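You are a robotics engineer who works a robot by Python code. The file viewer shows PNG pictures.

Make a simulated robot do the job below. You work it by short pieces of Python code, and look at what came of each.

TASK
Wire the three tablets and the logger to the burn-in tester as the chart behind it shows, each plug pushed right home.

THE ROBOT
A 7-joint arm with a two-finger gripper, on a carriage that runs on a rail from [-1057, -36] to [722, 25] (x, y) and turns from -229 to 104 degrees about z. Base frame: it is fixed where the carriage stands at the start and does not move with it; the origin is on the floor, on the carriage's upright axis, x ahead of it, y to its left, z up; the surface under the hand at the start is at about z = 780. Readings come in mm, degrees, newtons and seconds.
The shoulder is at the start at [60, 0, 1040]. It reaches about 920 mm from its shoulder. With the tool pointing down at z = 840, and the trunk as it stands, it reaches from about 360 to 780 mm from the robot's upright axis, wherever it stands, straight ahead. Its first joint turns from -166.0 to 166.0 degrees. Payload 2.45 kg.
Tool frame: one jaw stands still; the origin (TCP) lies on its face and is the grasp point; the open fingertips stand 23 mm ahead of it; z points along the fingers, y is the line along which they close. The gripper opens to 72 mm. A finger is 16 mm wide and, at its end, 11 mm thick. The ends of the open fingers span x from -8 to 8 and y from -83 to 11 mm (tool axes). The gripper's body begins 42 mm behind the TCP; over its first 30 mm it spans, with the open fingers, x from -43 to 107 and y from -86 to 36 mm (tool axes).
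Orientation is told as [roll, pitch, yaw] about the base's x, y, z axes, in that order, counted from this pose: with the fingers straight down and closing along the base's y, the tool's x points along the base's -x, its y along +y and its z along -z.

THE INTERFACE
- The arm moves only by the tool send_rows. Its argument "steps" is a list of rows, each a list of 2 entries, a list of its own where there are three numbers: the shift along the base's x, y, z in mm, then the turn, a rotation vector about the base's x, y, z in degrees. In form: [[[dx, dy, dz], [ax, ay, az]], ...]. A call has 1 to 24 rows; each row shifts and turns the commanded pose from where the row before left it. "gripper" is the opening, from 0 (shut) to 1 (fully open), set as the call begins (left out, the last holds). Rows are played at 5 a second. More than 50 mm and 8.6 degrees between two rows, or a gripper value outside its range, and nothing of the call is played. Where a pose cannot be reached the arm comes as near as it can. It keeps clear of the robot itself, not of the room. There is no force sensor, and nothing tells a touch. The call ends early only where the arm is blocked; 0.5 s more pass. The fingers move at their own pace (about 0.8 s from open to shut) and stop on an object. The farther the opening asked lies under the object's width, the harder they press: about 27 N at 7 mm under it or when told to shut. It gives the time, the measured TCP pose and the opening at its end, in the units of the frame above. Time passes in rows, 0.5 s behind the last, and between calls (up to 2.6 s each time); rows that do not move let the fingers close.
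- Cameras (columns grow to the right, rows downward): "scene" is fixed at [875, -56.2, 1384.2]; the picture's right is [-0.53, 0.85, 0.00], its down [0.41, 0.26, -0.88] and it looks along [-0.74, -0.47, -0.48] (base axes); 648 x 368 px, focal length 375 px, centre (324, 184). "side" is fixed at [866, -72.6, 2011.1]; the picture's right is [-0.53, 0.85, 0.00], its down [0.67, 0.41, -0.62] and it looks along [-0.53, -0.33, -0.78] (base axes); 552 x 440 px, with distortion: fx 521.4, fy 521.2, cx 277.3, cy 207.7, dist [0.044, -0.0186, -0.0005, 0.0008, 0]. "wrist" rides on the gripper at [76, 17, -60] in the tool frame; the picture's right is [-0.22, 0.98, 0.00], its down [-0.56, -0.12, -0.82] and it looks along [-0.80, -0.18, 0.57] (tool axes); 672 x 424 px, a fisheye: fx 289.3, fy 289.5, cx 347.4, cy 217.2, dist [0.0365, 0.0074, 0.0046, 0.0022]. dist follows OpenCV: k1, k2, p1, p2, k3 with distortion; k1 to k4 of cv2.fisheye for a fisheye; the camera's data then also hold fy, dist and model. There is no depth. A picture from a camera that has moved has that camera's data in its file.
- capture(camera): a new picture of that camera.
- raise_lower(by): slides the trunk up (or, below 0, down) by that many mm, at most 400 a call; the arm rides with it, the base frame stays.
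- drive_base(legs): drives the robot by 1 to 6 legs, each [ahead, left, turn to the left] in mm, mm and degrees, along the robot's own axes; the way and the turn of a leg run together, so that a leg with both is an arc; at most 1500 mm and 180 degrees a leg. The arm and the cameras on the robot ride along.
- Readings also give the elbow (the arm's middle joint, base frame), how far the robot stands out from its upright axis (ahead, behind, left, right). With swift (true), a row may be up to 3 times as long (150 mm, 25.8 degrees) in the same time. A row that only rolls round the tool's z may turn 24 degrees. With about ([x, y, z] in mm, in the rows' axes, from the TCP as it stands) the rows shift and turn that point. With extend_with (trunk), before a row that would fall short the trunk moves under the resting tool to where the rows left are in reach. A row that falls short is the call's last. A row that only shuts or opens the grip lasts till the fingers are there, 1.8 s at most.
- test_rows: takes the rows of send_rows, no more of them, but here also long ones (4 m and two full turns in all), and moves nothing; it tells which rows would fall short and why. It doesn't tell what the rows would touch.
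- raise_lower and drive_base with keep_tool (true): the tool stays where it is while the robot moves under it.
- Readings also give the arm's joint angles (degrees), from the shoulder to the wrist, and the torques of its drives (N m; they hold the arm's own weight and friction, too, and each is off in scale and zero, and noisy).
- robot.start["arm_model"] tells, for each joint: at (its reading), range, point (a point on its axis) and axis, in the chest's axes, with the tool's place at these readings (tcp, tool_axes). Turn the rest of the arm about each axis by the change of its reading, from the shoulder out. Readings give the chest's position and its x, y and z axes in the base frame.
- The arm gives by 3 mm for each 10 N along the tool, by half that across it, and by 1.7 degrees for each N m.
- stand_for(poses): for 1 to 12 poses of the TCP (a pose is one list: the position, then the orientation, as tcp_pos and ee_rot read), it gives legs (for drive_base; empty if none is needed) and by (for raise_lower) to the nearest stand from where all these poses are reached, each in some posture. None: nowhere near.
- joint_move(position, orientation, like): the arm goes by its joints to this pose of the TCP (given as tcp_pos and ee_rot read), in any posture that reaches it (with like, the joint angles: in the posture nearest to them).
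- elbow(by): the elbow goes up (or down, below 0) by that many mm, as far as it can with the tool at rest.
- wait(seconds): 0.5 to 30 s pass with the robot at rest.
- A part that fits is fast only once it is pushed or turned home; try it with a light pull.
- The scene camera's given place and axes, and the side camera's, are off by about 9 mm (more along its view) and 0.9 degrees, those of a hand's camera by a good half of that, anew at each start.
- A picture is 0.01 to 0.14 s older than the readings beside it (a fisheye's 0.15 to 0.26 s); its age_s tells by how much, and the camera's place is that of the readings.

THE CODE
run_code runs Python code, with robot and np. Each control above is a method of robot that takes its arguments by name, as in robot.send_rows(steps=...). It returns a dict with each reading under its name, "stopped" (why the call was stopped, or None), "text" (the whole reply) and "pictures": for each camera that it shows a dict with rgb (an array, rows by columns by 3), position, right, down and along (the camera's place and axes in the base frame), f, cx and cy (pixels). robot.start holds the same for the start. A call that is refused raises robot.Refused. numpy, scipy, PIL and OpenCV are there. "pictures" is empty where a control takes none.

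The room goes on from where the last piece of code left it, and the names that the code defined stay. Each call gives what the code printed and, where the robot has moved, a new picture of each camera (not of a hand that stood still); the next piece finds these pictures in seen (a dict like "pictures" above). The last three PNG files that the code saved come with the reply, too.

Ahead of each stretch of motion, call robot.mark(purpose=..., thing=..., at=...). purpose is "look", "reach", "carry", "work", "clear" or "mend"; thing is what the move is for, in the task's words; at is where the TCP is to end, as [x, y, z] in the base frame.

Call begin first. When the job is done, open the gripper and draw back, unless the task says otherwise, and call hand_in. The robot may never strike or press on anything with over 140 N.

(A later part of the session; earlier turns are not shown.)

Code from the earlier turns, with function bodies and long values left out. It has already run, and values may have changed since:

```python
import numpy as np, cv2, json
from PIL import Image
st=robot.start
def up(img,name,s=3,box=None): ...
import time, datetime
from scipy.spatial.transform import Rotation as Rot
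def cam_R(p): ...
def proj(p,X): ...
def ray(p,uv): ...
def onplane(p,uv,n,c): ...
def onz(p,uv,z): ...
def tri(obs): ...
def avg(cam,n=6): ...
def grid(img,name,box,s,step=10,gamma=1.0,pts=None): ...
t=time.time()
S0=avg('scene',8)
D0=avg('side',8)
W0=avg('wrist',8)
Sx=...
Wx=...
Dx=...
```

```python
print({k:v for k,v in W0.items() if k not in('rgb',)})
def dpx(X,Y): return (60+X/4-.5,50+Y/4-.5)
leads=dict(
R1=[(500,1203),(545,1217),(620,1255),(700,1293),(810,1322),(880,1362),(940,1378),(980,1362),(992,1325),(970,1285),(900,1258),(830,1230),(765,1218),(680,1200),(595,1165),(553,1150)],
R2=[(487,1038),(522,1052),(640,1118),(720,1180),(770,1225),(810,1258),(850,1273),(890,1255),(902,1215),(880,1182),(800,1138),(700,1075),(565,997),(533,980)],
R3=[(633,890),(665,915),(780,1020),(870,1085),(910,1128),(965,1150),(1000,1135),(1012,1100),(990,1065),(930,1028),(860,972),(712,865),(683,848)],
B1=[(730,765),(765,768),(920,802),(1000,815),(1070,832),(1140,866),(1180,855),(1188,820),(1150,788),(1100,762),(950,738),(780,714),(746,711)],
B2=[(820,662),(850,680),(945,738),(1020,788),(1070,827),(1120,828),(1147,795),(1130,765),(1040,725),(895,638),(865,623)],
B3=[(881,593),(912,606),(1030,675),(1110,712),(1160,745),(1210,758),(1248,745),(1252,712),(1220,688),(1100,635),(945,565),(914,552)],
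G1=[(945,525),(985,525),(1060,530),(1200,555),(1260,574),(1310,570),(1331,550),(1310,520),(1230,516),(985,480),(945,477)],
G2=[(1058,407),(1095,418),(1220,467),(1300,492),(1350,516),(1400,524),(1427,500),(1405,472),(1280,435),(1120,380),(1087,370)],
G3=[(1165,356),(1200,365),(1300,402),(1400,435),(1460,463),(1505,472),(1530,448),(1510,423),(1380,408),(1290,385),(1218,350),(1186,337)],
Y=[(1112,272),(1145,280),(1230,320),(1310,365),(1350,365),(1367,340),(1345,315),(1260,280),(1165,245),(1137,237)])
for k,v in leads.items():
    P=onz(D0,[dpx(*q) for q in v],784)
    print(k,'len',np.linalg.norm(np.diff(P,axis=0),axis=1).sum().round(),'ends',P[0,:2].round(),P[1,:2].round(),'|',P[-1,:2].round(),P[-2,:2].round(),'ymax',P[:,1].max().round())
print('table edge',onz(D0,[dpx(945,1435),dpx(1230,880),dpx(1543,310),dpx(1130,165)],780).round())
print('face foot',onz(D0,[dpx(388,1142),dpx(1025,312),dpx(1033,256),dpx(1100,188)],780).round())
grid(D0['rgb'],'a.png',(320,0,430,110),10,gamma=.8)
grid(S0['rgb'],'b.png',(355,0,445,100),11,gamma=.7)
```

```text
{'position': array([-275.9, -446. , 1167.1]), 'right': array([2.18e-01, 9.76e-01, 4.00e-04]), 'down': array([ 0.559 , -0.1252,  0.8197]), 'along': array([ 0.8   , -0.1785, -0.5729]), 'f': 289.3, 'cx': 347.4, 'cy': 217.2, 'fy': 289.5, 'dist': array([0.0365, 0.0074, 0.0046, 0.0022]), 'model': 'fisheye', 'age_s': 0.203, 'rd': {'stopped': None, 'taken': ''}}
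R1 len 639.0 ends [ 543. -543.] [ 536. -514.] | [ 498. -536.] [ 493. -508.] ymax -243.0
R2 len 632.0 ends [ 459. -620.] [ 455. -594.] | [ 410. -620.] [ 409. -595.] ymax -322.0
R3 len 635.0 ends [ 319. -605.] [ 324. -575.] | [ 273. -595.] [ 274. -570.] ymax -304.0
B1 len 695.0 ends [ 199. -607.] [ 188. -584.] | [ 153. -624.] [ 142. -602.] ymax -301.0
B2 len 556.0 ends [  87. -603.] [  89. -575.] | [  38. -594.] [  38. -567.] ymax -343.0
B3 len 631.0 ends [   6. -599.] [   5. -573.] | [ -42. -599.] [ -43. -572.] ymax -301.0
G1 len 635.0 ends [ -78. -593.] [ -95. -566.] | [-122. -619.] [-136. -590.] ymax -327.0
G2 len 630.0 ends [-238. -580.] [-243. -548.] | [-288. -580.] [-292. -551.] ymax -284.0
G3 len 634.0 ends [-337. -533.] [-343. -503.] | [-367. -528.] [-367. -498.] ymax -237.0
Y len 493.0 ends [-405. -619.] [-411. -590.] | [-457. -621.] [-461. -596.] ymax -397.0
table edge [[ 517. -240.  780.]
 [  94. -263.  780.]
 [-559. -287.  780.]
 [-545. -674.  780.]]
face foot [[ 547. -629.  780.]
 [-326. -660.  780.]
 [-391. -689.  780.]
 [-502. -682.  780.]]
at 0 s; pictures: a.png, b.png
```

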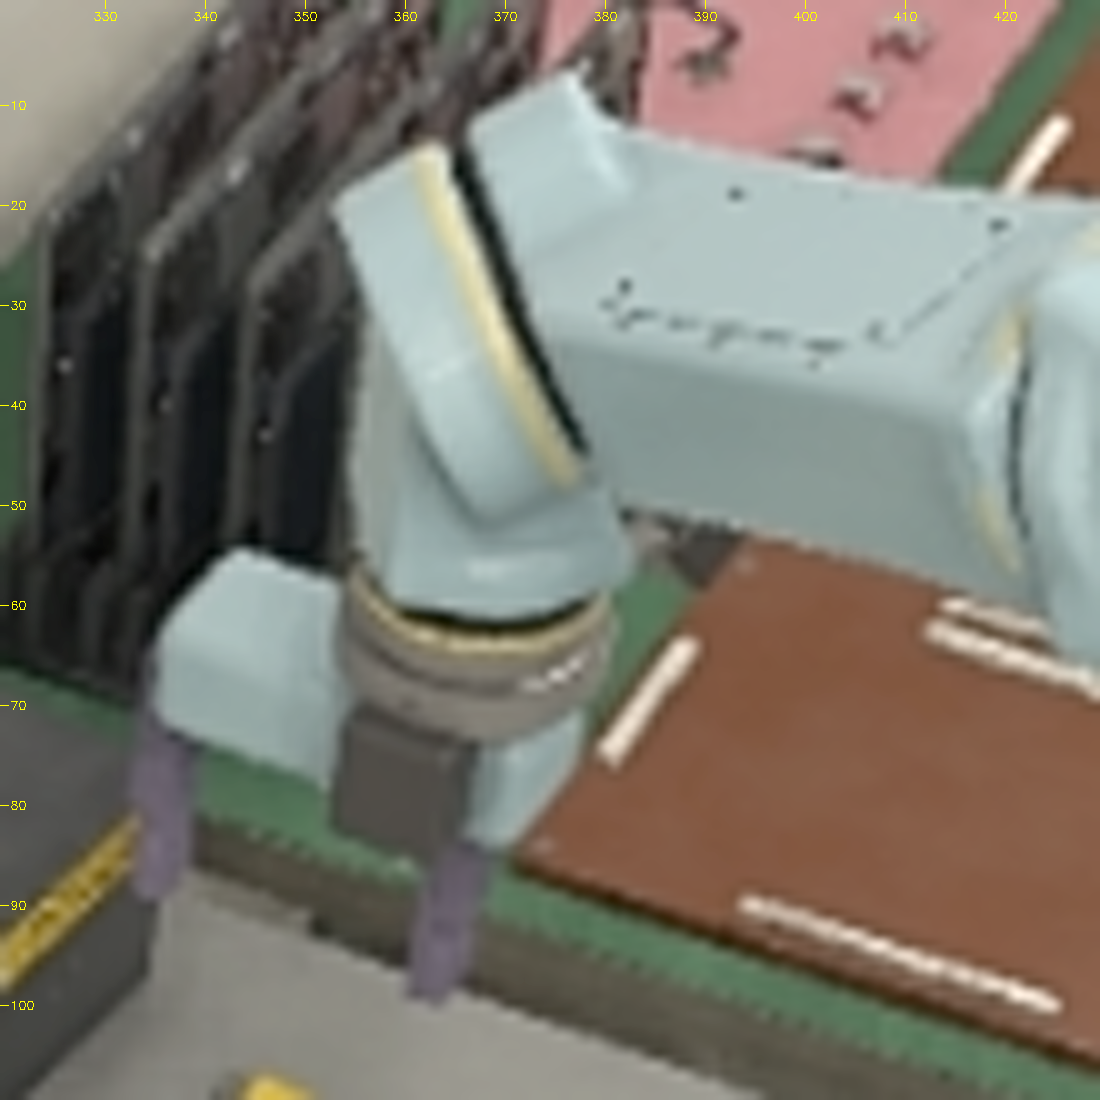

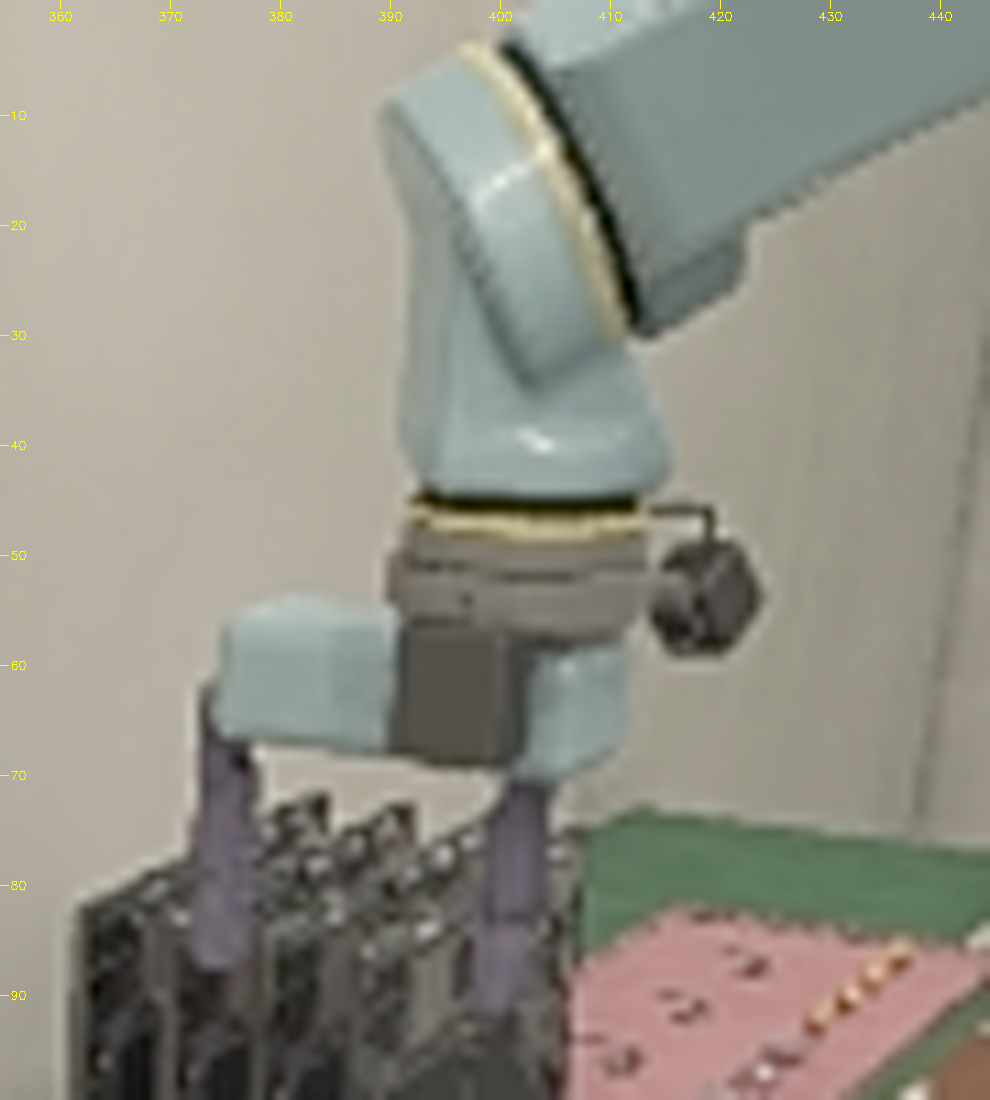

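```python
import pickle
R0=np.array([[-1,0,0],[0,1,0],[0,0,-1.]])
def R_from_ee(e): return Rot.from_euler('xyz',e,degrees=True).as_matrix()@R0
def ee_from_R(R): return Rot.from_matrix(R@R0.T).as_euler('xyz',degrees=True)
def Rz(a): return Rot.from_euler('z',a,degrees=True).as_matrix()
def Rx(a): return Rot.from_euler('x',a,degrees=True).as_matrix()
def Ry(a): return Rot.from_euler('y',a,degrees=True).as_matrix()
def Rtool(yaw,al,roll=0,pitch=0):
    # plug heading: yaw about z from -y; al: tilt of the fingers toward the plug's tip
    return Rz(yaw)@Rx(pitch)@Ry(roll)@Rx(-al)@Rz(-90)@R0
class S: pass
S.rd={k:v for k,v in st.items() if k not in('pictures','text','arm_model')}
S.p=np.array(st['tcp_pos'],float); S.R=R_from_ee(st['ee_rot']); S.log=[]; S.views=[]; S.station=0; S.g=1.0
def note_rd(r):
    S.rd={k:v for k,v in r.items() if k not in('pictures','text')}
    S.log.append((S.p.copy(),S.R.copy(),S.rd))
def meas(): return np.array(S.rd['tcp_pos'],float),R_from_ee(S.rd['ee_rot'])
def show():
    p,R=meas(); e=Rot.from_matrix(R@S.R.T).as_rotvec(degrees=True)
    print('t',S.rd['time_s'],'tcp',p,'dev',(p-S.p).round(2),e.round(2),'w',S.rd['grip_width'],'stop',S.rd['stopped'],'q',S.rd['joint angles'],'tq',S.rd['joint torques'])
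def view(n=3,tag=''):
    p=avg('wrist',n); p['rd']=dict(S.rd); p['cmd']=(S.p.copy(),S.R.copy()); p['station']=S.station; p['tag']=tag
    S.views.append(p); return p
W0['rd']=dict(S.rd); W0['cmd']=(S.p.copy(),S.R.copy()); W0['station']=0; W0['tag']='start'; S.views.append(W0)
def plan(wps,vmax=40.,wmax=7.,p0=None,Rs=None,ease=True):
    # wps: list of (pos,R); corners are rounded; returns absolute poses, one per row
    P=[S.p if p0 is None else p0]+[np.array(w[0],float) for w in wps]; Rr=[S.R if Rs is None else Rs]+[w[1] for w in wps]
    rv=[Rot.from_matrix(R@Rr[0].T).as_rotvec(degrees=True) for R in Rr]
    Q=[np.r_[p,r] for p,r in zip(P,rv)]
    for _ in range(3):
        if len(Q)<3: break
        N=[Q[0]]
        for i in range(1,len(Q)-1):
            a,b,c=Q[i-1],Q[i],Q[i+1]
            la=np.linalg.norm((a-b)[:3])+1e-6; lc=np.linalg.norm((c-b)[:3])+1e-6
            d=min(.25*la,.25*lc,30)
            N+= [b+(a-b)*d/la,b+(c-b)*d/lc]
        Q=N+[Q[-1]]
    Q=np.array(Q); dq=np.diff(Q,axis=0)
    c=np.maximum(np.linalg.norm(dq[:,:3],axis=1)/vmax,np.linalg.norm(dq[:,3:],axis=1)/wmax)+1e-9
    s=np.r_[0,np.cumsum(c)]; L=s[-1]
    if ease and L>1:
        n=int(np.ceil(L+1.5)); w=np.ones(n); w[0]=.5; w[-1]=.35
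        if n>3: w[-2]=.7
    else: n=max(1,int(np.ceil(L-1e-6))); w=np.ones(n)
    t=np.cumsum(w)/w.sum()*L
    out=np.array([np.interp(t,s,Q[:,j]) for j in range(6)]).T
    return [(o[:3],Rot.from_rotvec(o[3:],degrees=True).as_matrix()@Rr[0]) for o in out]
def torows(poses):
    rows=[];p,R=S.p,S.R
    for q,Q in poses:
        rows.append([[float(x) for x in q-p],[float(x) for x in Rot.from_matrix(Q@R.T).as_rotvec(degrees=True)]]); p,R=q,Q
    return rows
def play(poses,g=None,quiet=False):
    for i in range(0,len(poses),24):
        ch=poses[i:i+24]; kw={}
        if g is not None: kw['gripper']=float(g); S.g=g
        r=robot.send_rows(steps=torows(ch),**kw)
        S.p,S.R=ch[-1][0].copy(),ch[-1][1].copy(); note_rd(r); S.text=r['text']
        if r['stopped']:
            print(r['text']); raise RuntimeError('stopped')
    if not quiet: show()
    return r
def go(wps,g=None,quiet=False,**k): return play(plan(wps,**k),g,quiet)
def test(wps,**k):
    rows=torows(plan(wps,**k)); print(len(rows),robot.test_rows(steps=rows[:24])['text'])
robot.mark(purpose='reach',thing='yellow LOG lead',at=[-419,-469,1108])
r=robot.drive_base(legs=[[-220,0,0]]); print(r['text'])
note_rd(r); S.station=1; S.p,S.R=meas()
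v=view(4,'after drive'); print(v['position'],v['right'],v['down'],v['along'])
test([([-405,-535,905],Rtool(2,15))])
```

```text
time_s: 2.0
tcp_pos: [-420.0, -468.6, 1109.2]
ee_rot: [0.0, 0.0, 0.0]
grip_width: 72.0
joint angles: [117.2, 26.8, -3.1, 86.9, -20.7, 78.3, -142.7]
joint torques: [-1.35, -17.23, -1.37, -8.27, 0.07, -0.2, -0.03]
elbow: [-260.8, -200.7, 1385.4]
trunk travel left (down, up): [-523.0, 67.0]
robot x, y, heading: [-224.0, -8.2, 0.0]
stands out: [1158.0, 1049.0, 218.0, 547.0]
chest position: [-221.9, -7.8, 1041.4]
chest axes: [[1.0, -0.0001, 0.0], [0.0001, 1.0, -0.0001], [0.0, 0.0001, 1.0]]
[-497.5 -452.4 1167.3] [ 2.190e-01  9.758e-01 -6.000e-04] [ 0.5609 -0.1254  0.8183] [ 0.7984 -0.1795 -0.5747]
15 every row is in reach
at 2 s; pictures: scene, wrist, side
```

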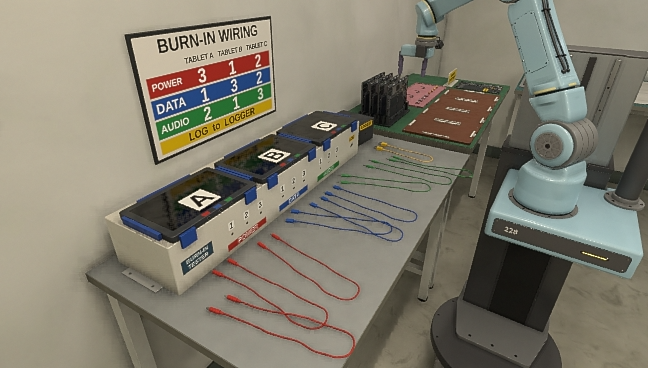

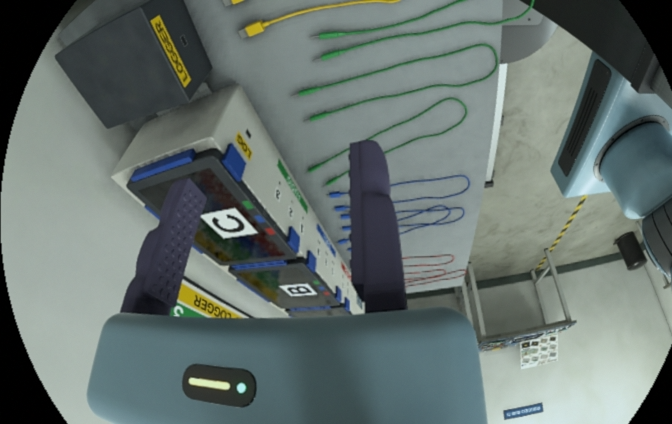

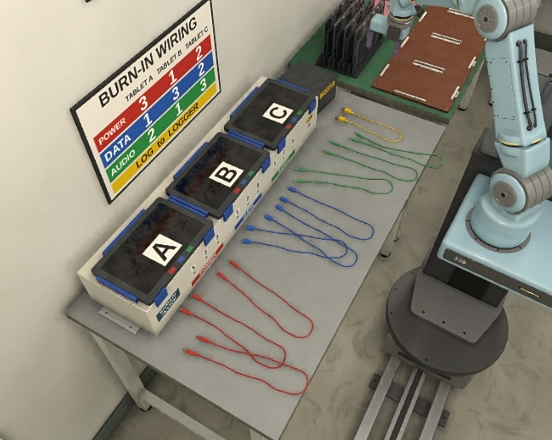

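```python
robot.mark(purpose='reach',thing='yellow LOG lead plug',at=[-405,-545,895])
go([([-411,-510,990],Rtool(35,8))],g=0.6)
v=view(4,'y way1'); Image.fromarray(v['rgb']).resize((1344,848),Image.BICUBIC).save('a.png')
go([([-405,-545,895],Rtool(4,15))])
v=view(4,'y way2'); Image.fromarray(v['rgb']).resize((1680,1060),Image.BICUBIC).save('b.png')
```

```text
t 4.4 tcp [-410.6 -511.2  989.6] dev [ 0.4 -1.2 -0.4] [0.16 0.11 0.1 ] w 42.7 stop None q [110.6, 37.2, -12.2, 92.3, 3.9, 57.6, -92.9] tq [-1.42, -19.02, -2.13, -7.71, -0.04, -0.13, -0.02]
t 6.2 tcp [-404.8 -545.7  893.5] dev [ 0.2 -0.7 -1.5] [0.4  0.03 0.1 ] w 42.7 stop None q [107.2, 46.4, -14.2, 95.5, 26.7, 35.7, -68.9] tq [-1.1, -21.07, -2.67, -6.14, -0.03, -0.34, -0.06]
at 6 s; pictures: scene, wrist, side, a.png, b.png
```

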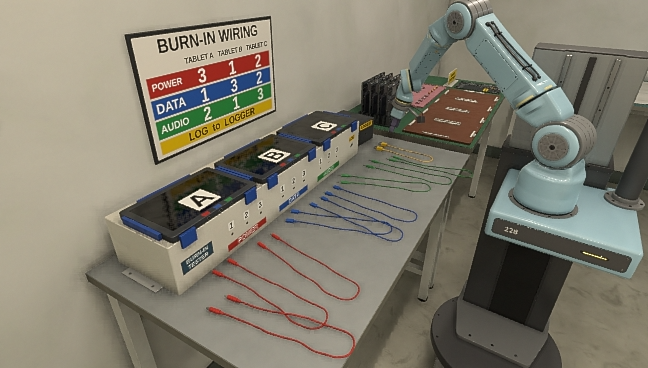

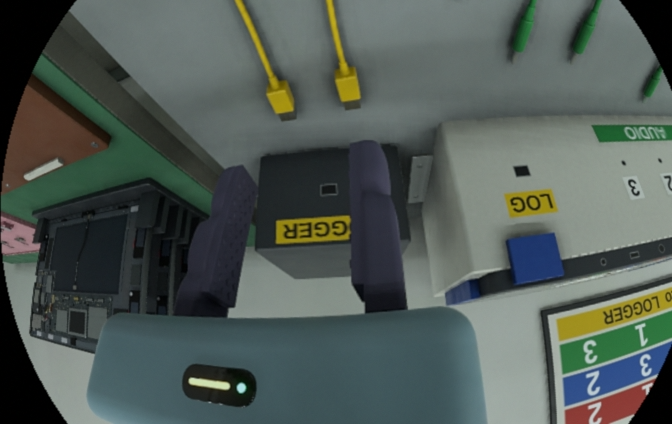

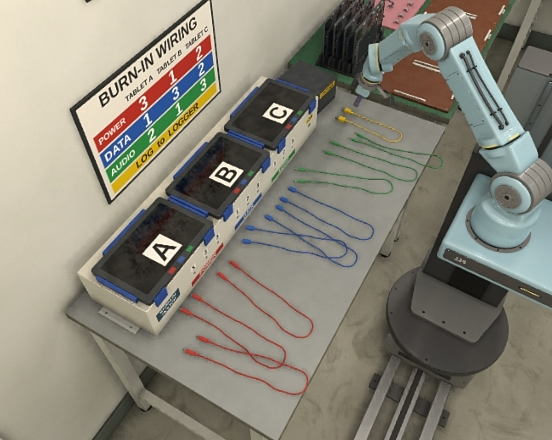

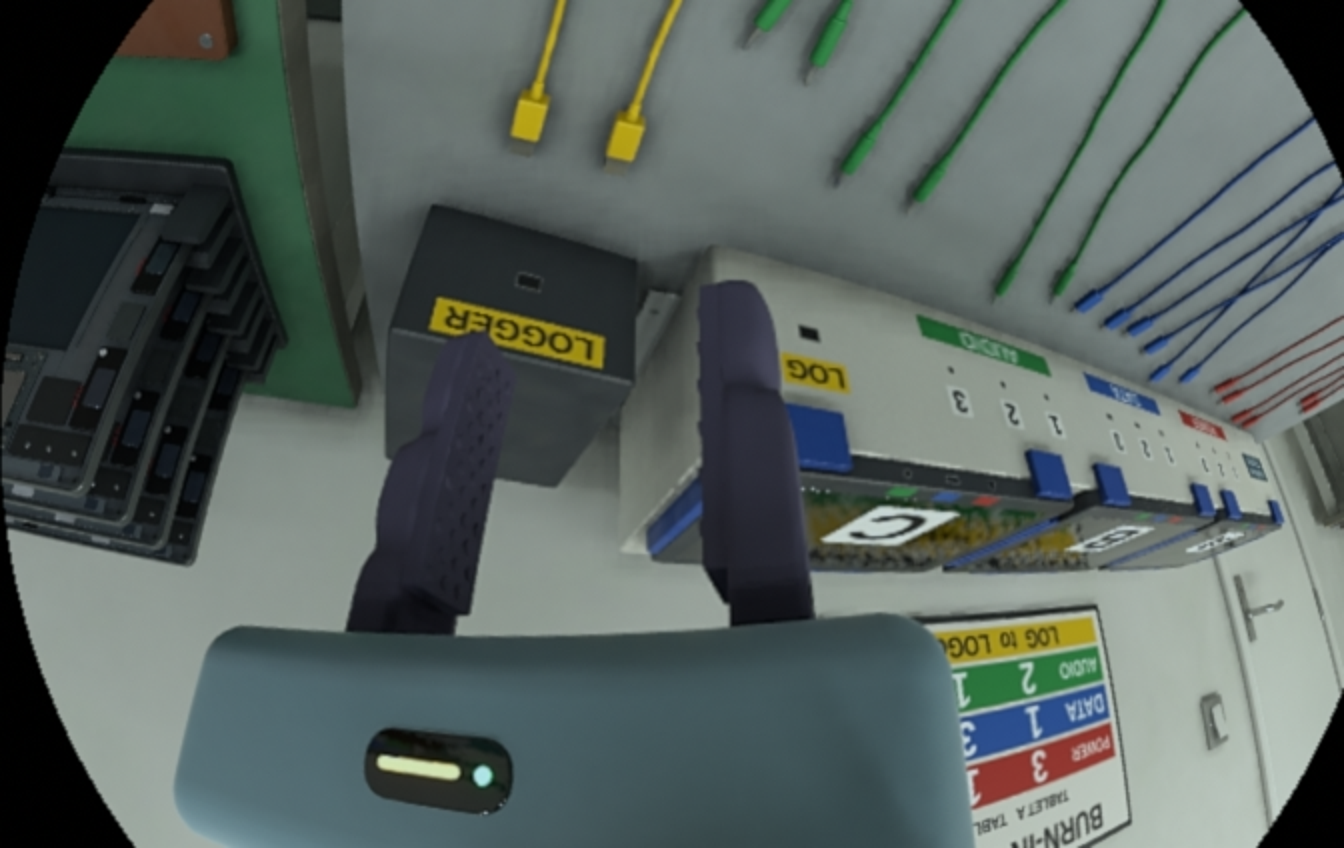

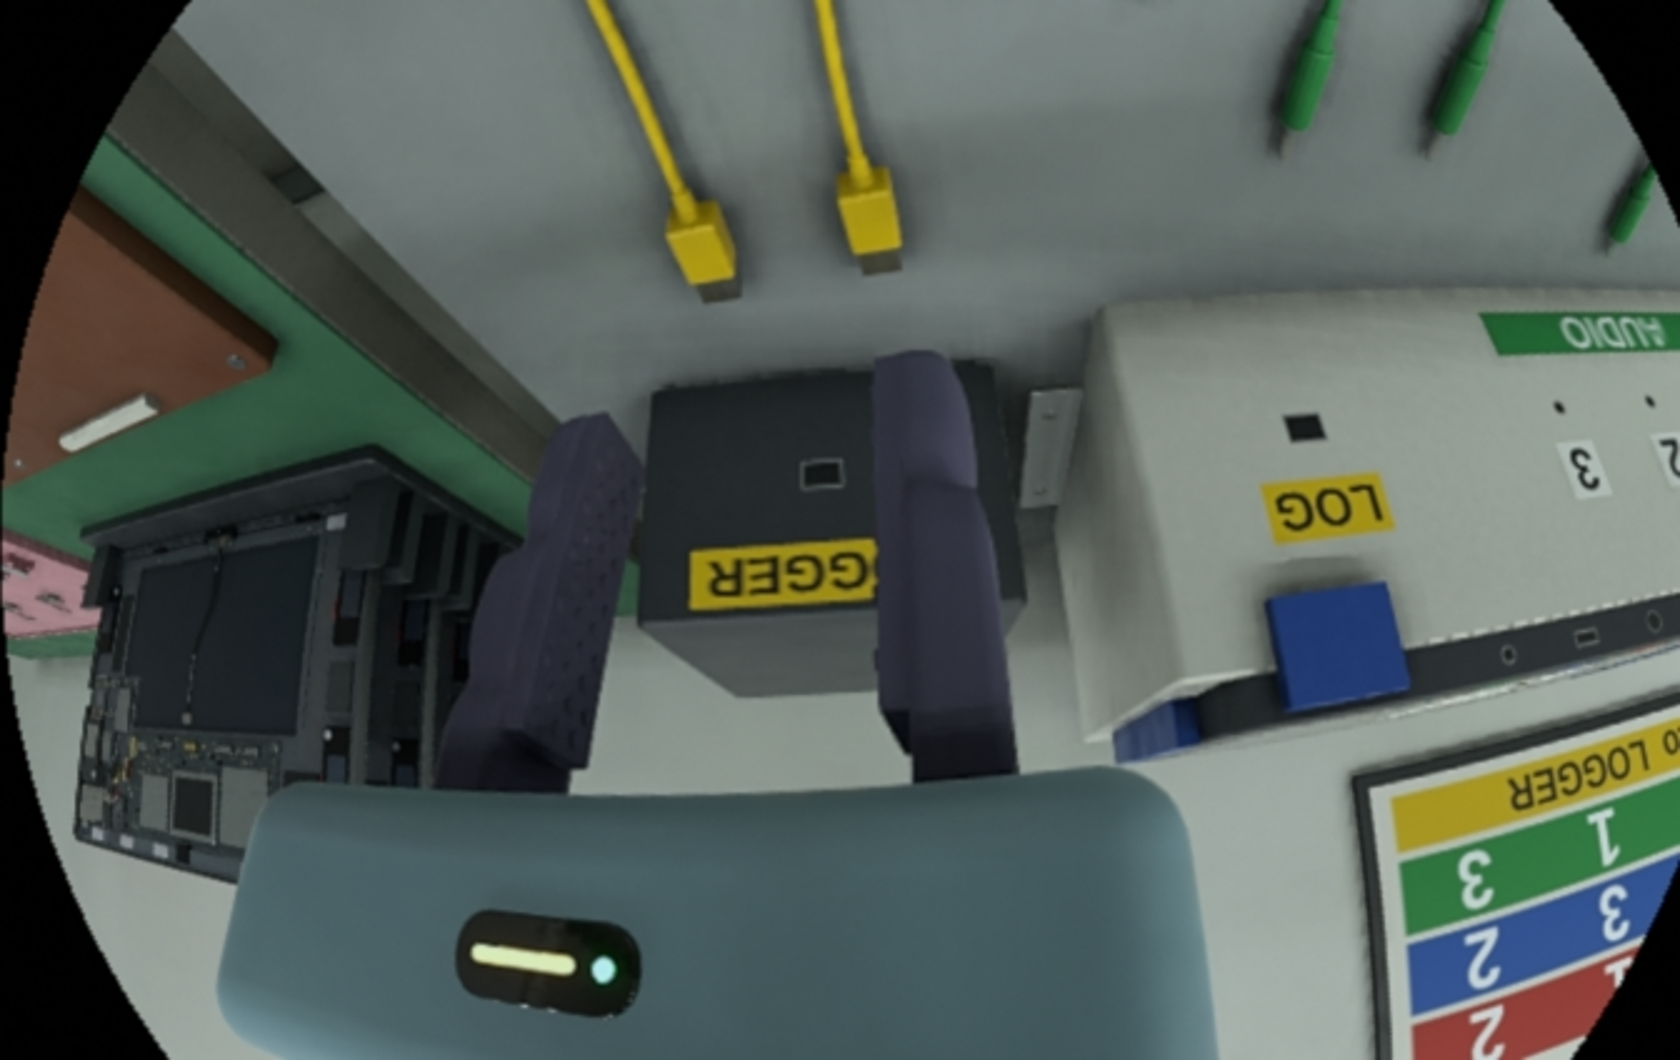

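```python
V=S.views
V[3]['rgb']=avg('wrist',10)['rgb']
grid(V[3]['rgb'],'a.png',(250,50,380,135),11,gamma=.8)
grid(V[3]['rgb'],'b.png',(170,125,420,325),6,gamma=.55)
grid(V[3]['rgb'],'c.png',(480,110,672,300),7,gamma=.8)
```

```text
at 6 s; pictures: a.png, b.png, c.png
```

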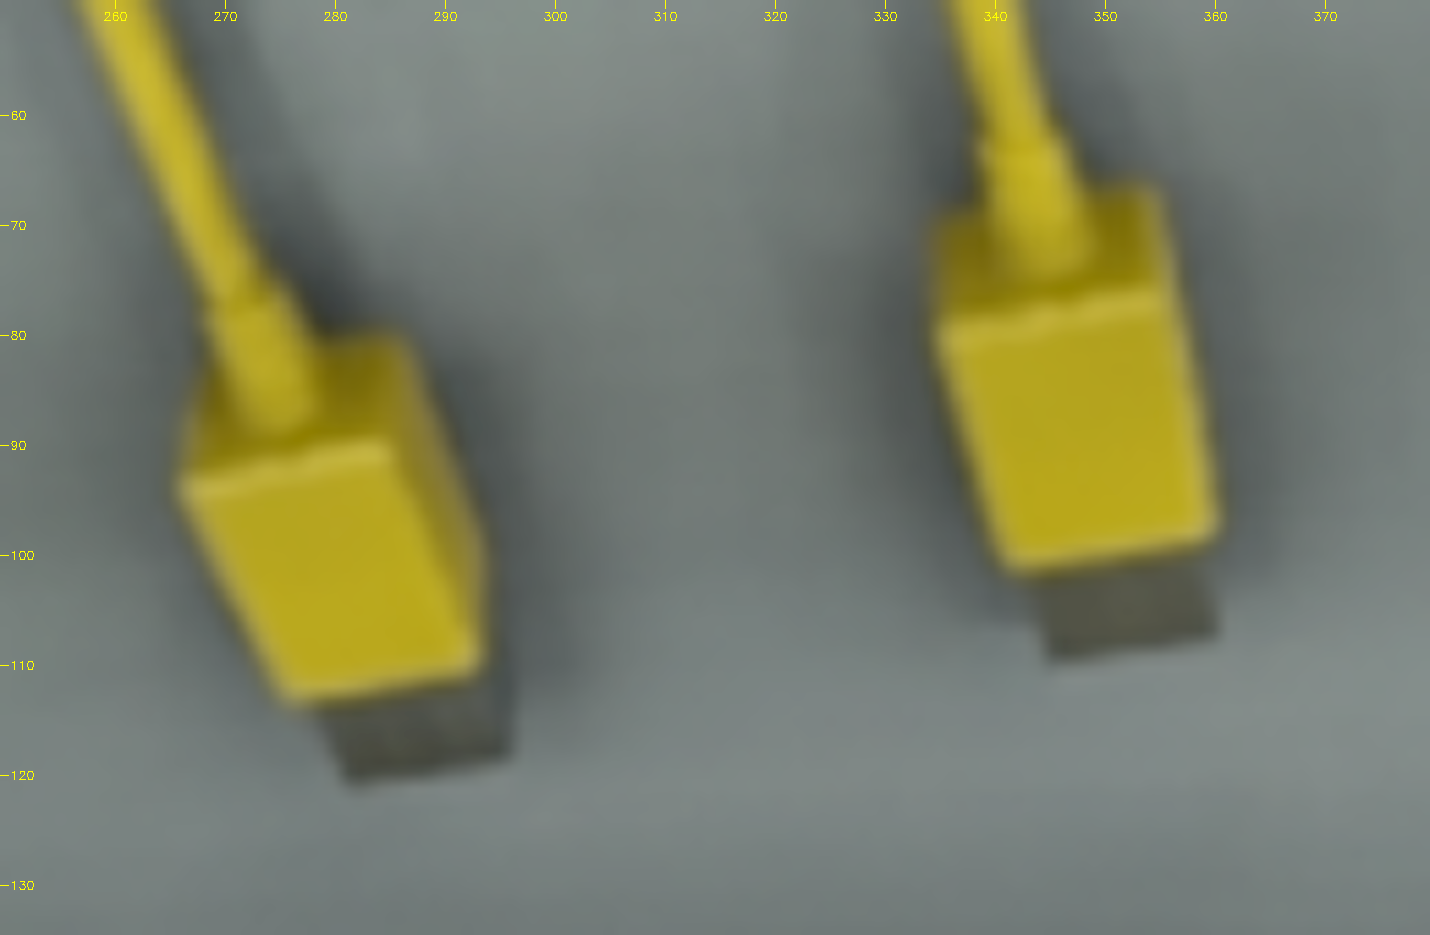

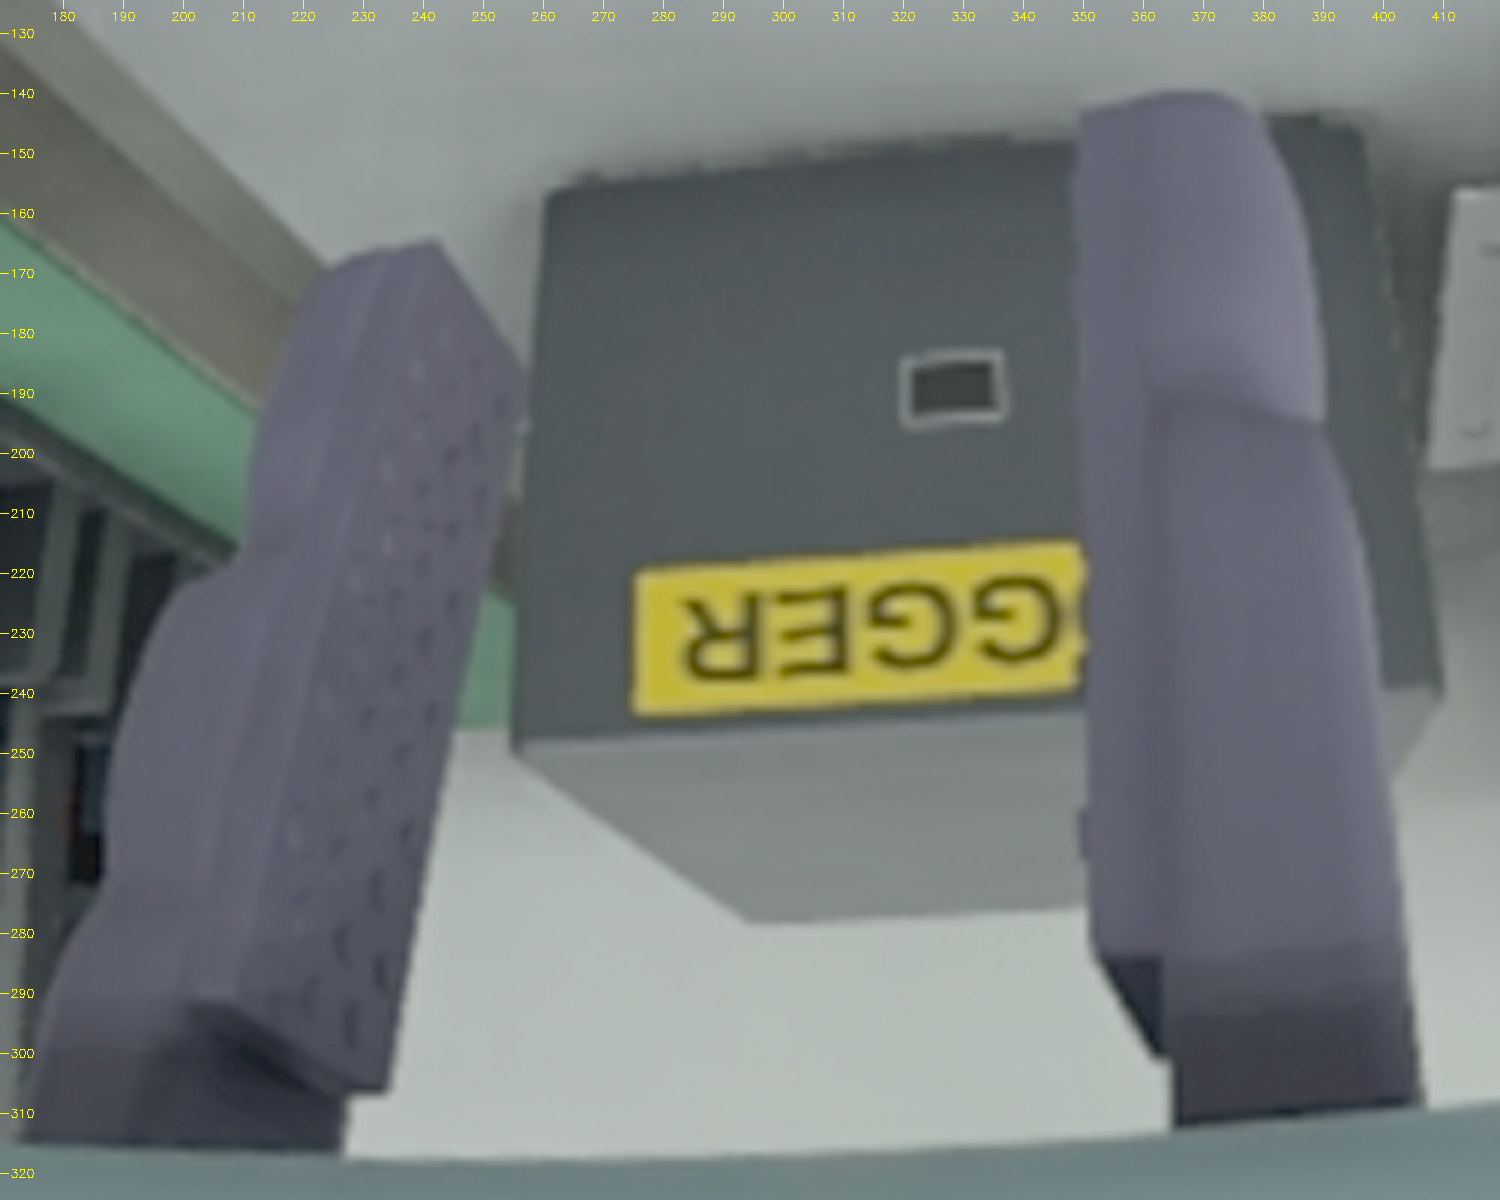

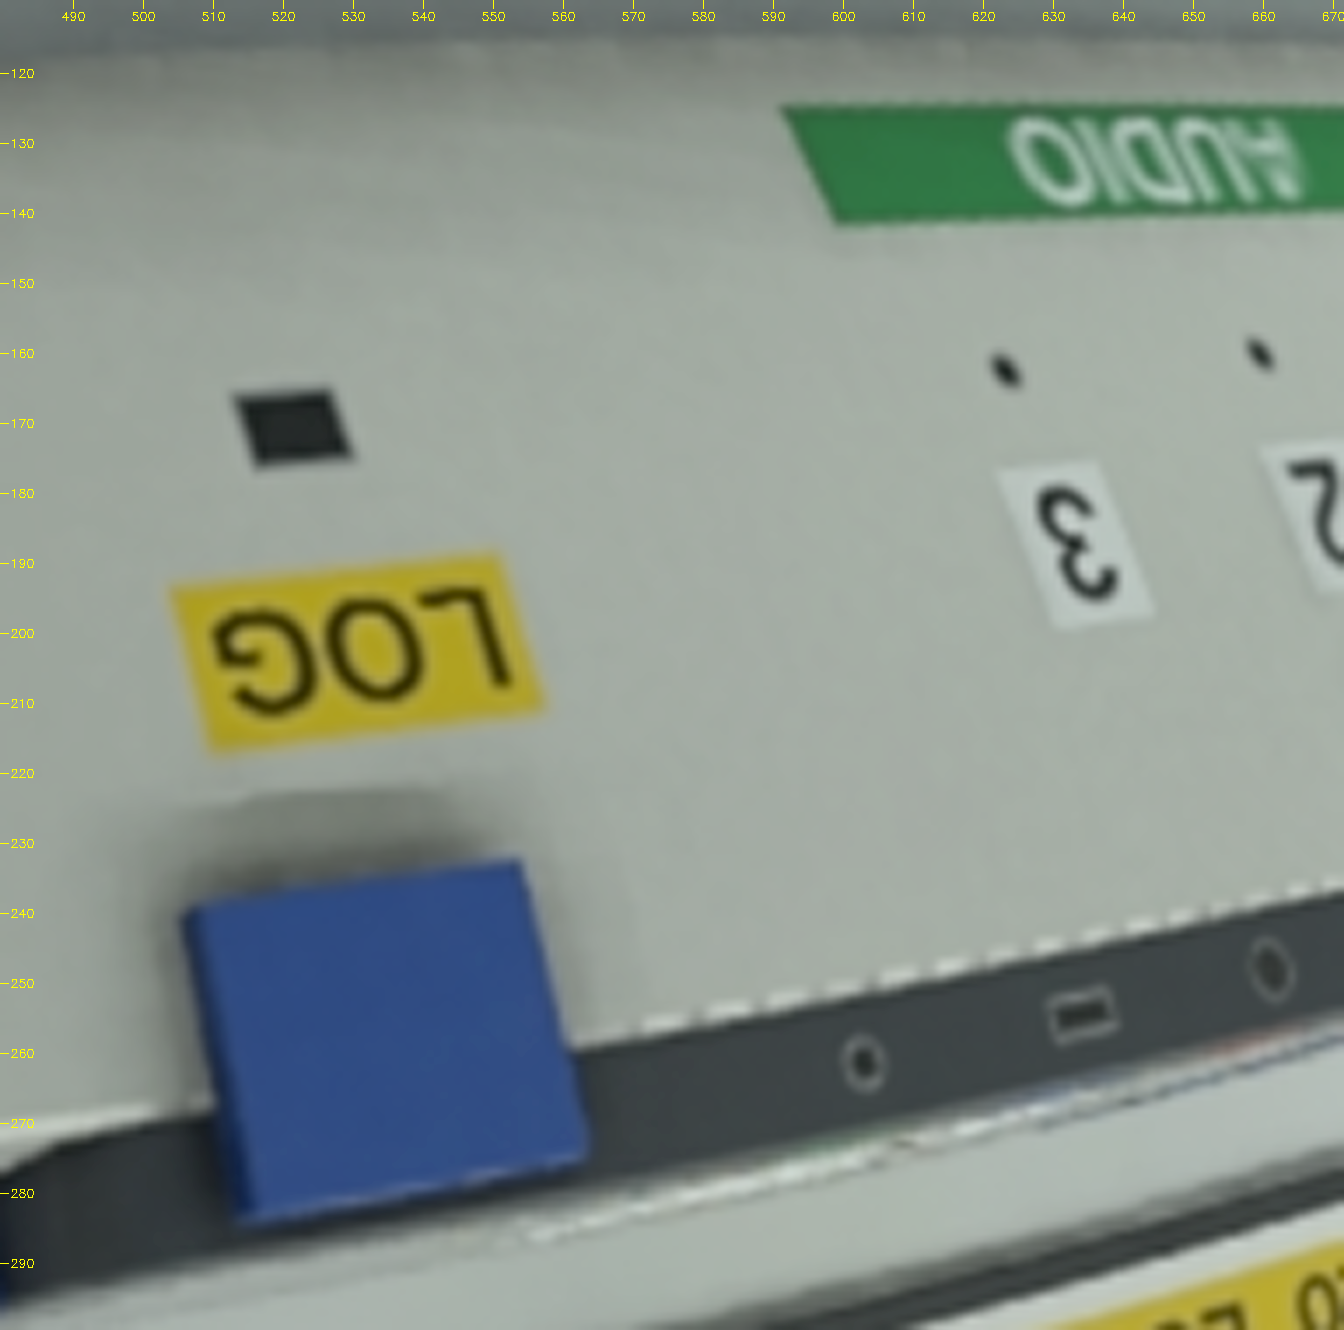

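```python
TY=1.96
def T2B(q): return np.array(q,float)@Rz(TY).T
def B2T(q): return np.array(q,float)@Rz(TY)
def rect(p,O,eu,ev,hu,hv,res,img=None):
    a=np.arange(-hu,hu+1e-6,res); b=np.arange(-hv,hv+1e-6,res)
    A,B=np.meshgrid(a,b); X=np.array(O)+A.reshape(-1,1)*eu+B.reshape(-1,1)*ev
    uv=proj(p,X).astype(np.float32)
    im=cv2.remap((p['rgb'] if img is None else img),uv[:,0].reshape(A.shape),uv[:,1].reshape(A.shape),cv2.INTER_CUBIC)
    return im,uv.reshape(A.shape+(2,))
EU=T2B([1,0,0]); EN=T2B([0,1,0]); EZ=np.array([0,0,1.])
def faceimg(p,n=-648.4,u0=-520,u1=540,z0=775,z1=935,res=.6):
    im,_=rect(p,T2B([(u0+u1)/2,n,(z0+z1)/2]),-EU,-EZ,(u1-u0)/2,(z1-z0)/2,res)
    im=np.ascontiguousarray(im)
    for u in range(int(u0//50+1)*50,int(u1),50):
        X=int((u1-u)/res); cv2.line(im,(X,0),(X,6),(255,255,0)); cv2.putText(im,str(u),(X-12,18),0,.4,(255,255,0))
    for z in range(int(z0//20+1)*20,int(z1),20):
        Y=int((z1-z)/res); cv2.line(im,(0,Y),(6,Y),(255,255,0)); cv2.putText(im,str(z),(8,Y+4),0,.4,(255,255,0))
    return im
Image.fromarray(np.vstack([faceimg(p) for p in V+[S0]])).save('a.png')
for v in V:
    p=np.array(v['rd']['tcp_pos']);R=R_from_ee(v['rd']['ee_rot'])
    print(((v['position']-p)@R).round(2),(cam_R(v)@R).round(4).tolist())
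grid(V[0]['rgb'],'b.png',(110,160,230,325),8,gamma=.55)
Image.fromarray(V[1]['rgb']).resize((1680,1060),Image.BICUBIC).save('c.png')
```

```text
[ 76.8  15.3 -59.4] [[-0.218, 0.9759, -0.0004], [-0.559, -0.1252, -0.8197], [-0.8, -0.1785, 0.5729]]
[ 77.5  16.2 -58.1] [[-0.219, 0.9757, 0.0006], [-0.5609, -0.1254, -0.8183], [-0.7984, -0.1795, 0.5747]]
[ 77.19  16.48 -59.02] [[-0.2199, 0.9755, -0.0004], [-0.5562, -0.1257, -0.8215], [-0.8014, -0.1804, 0.5703]]
[ 75.65  15.04 -59.28] [[-0.2188, 0.9758, 0.0019], [-0.559, -0.1237, -0.8199], [-0.7998, -0.1804, 0.5725]]
at 6 s; pictures: a.png, b.png, c.png
```

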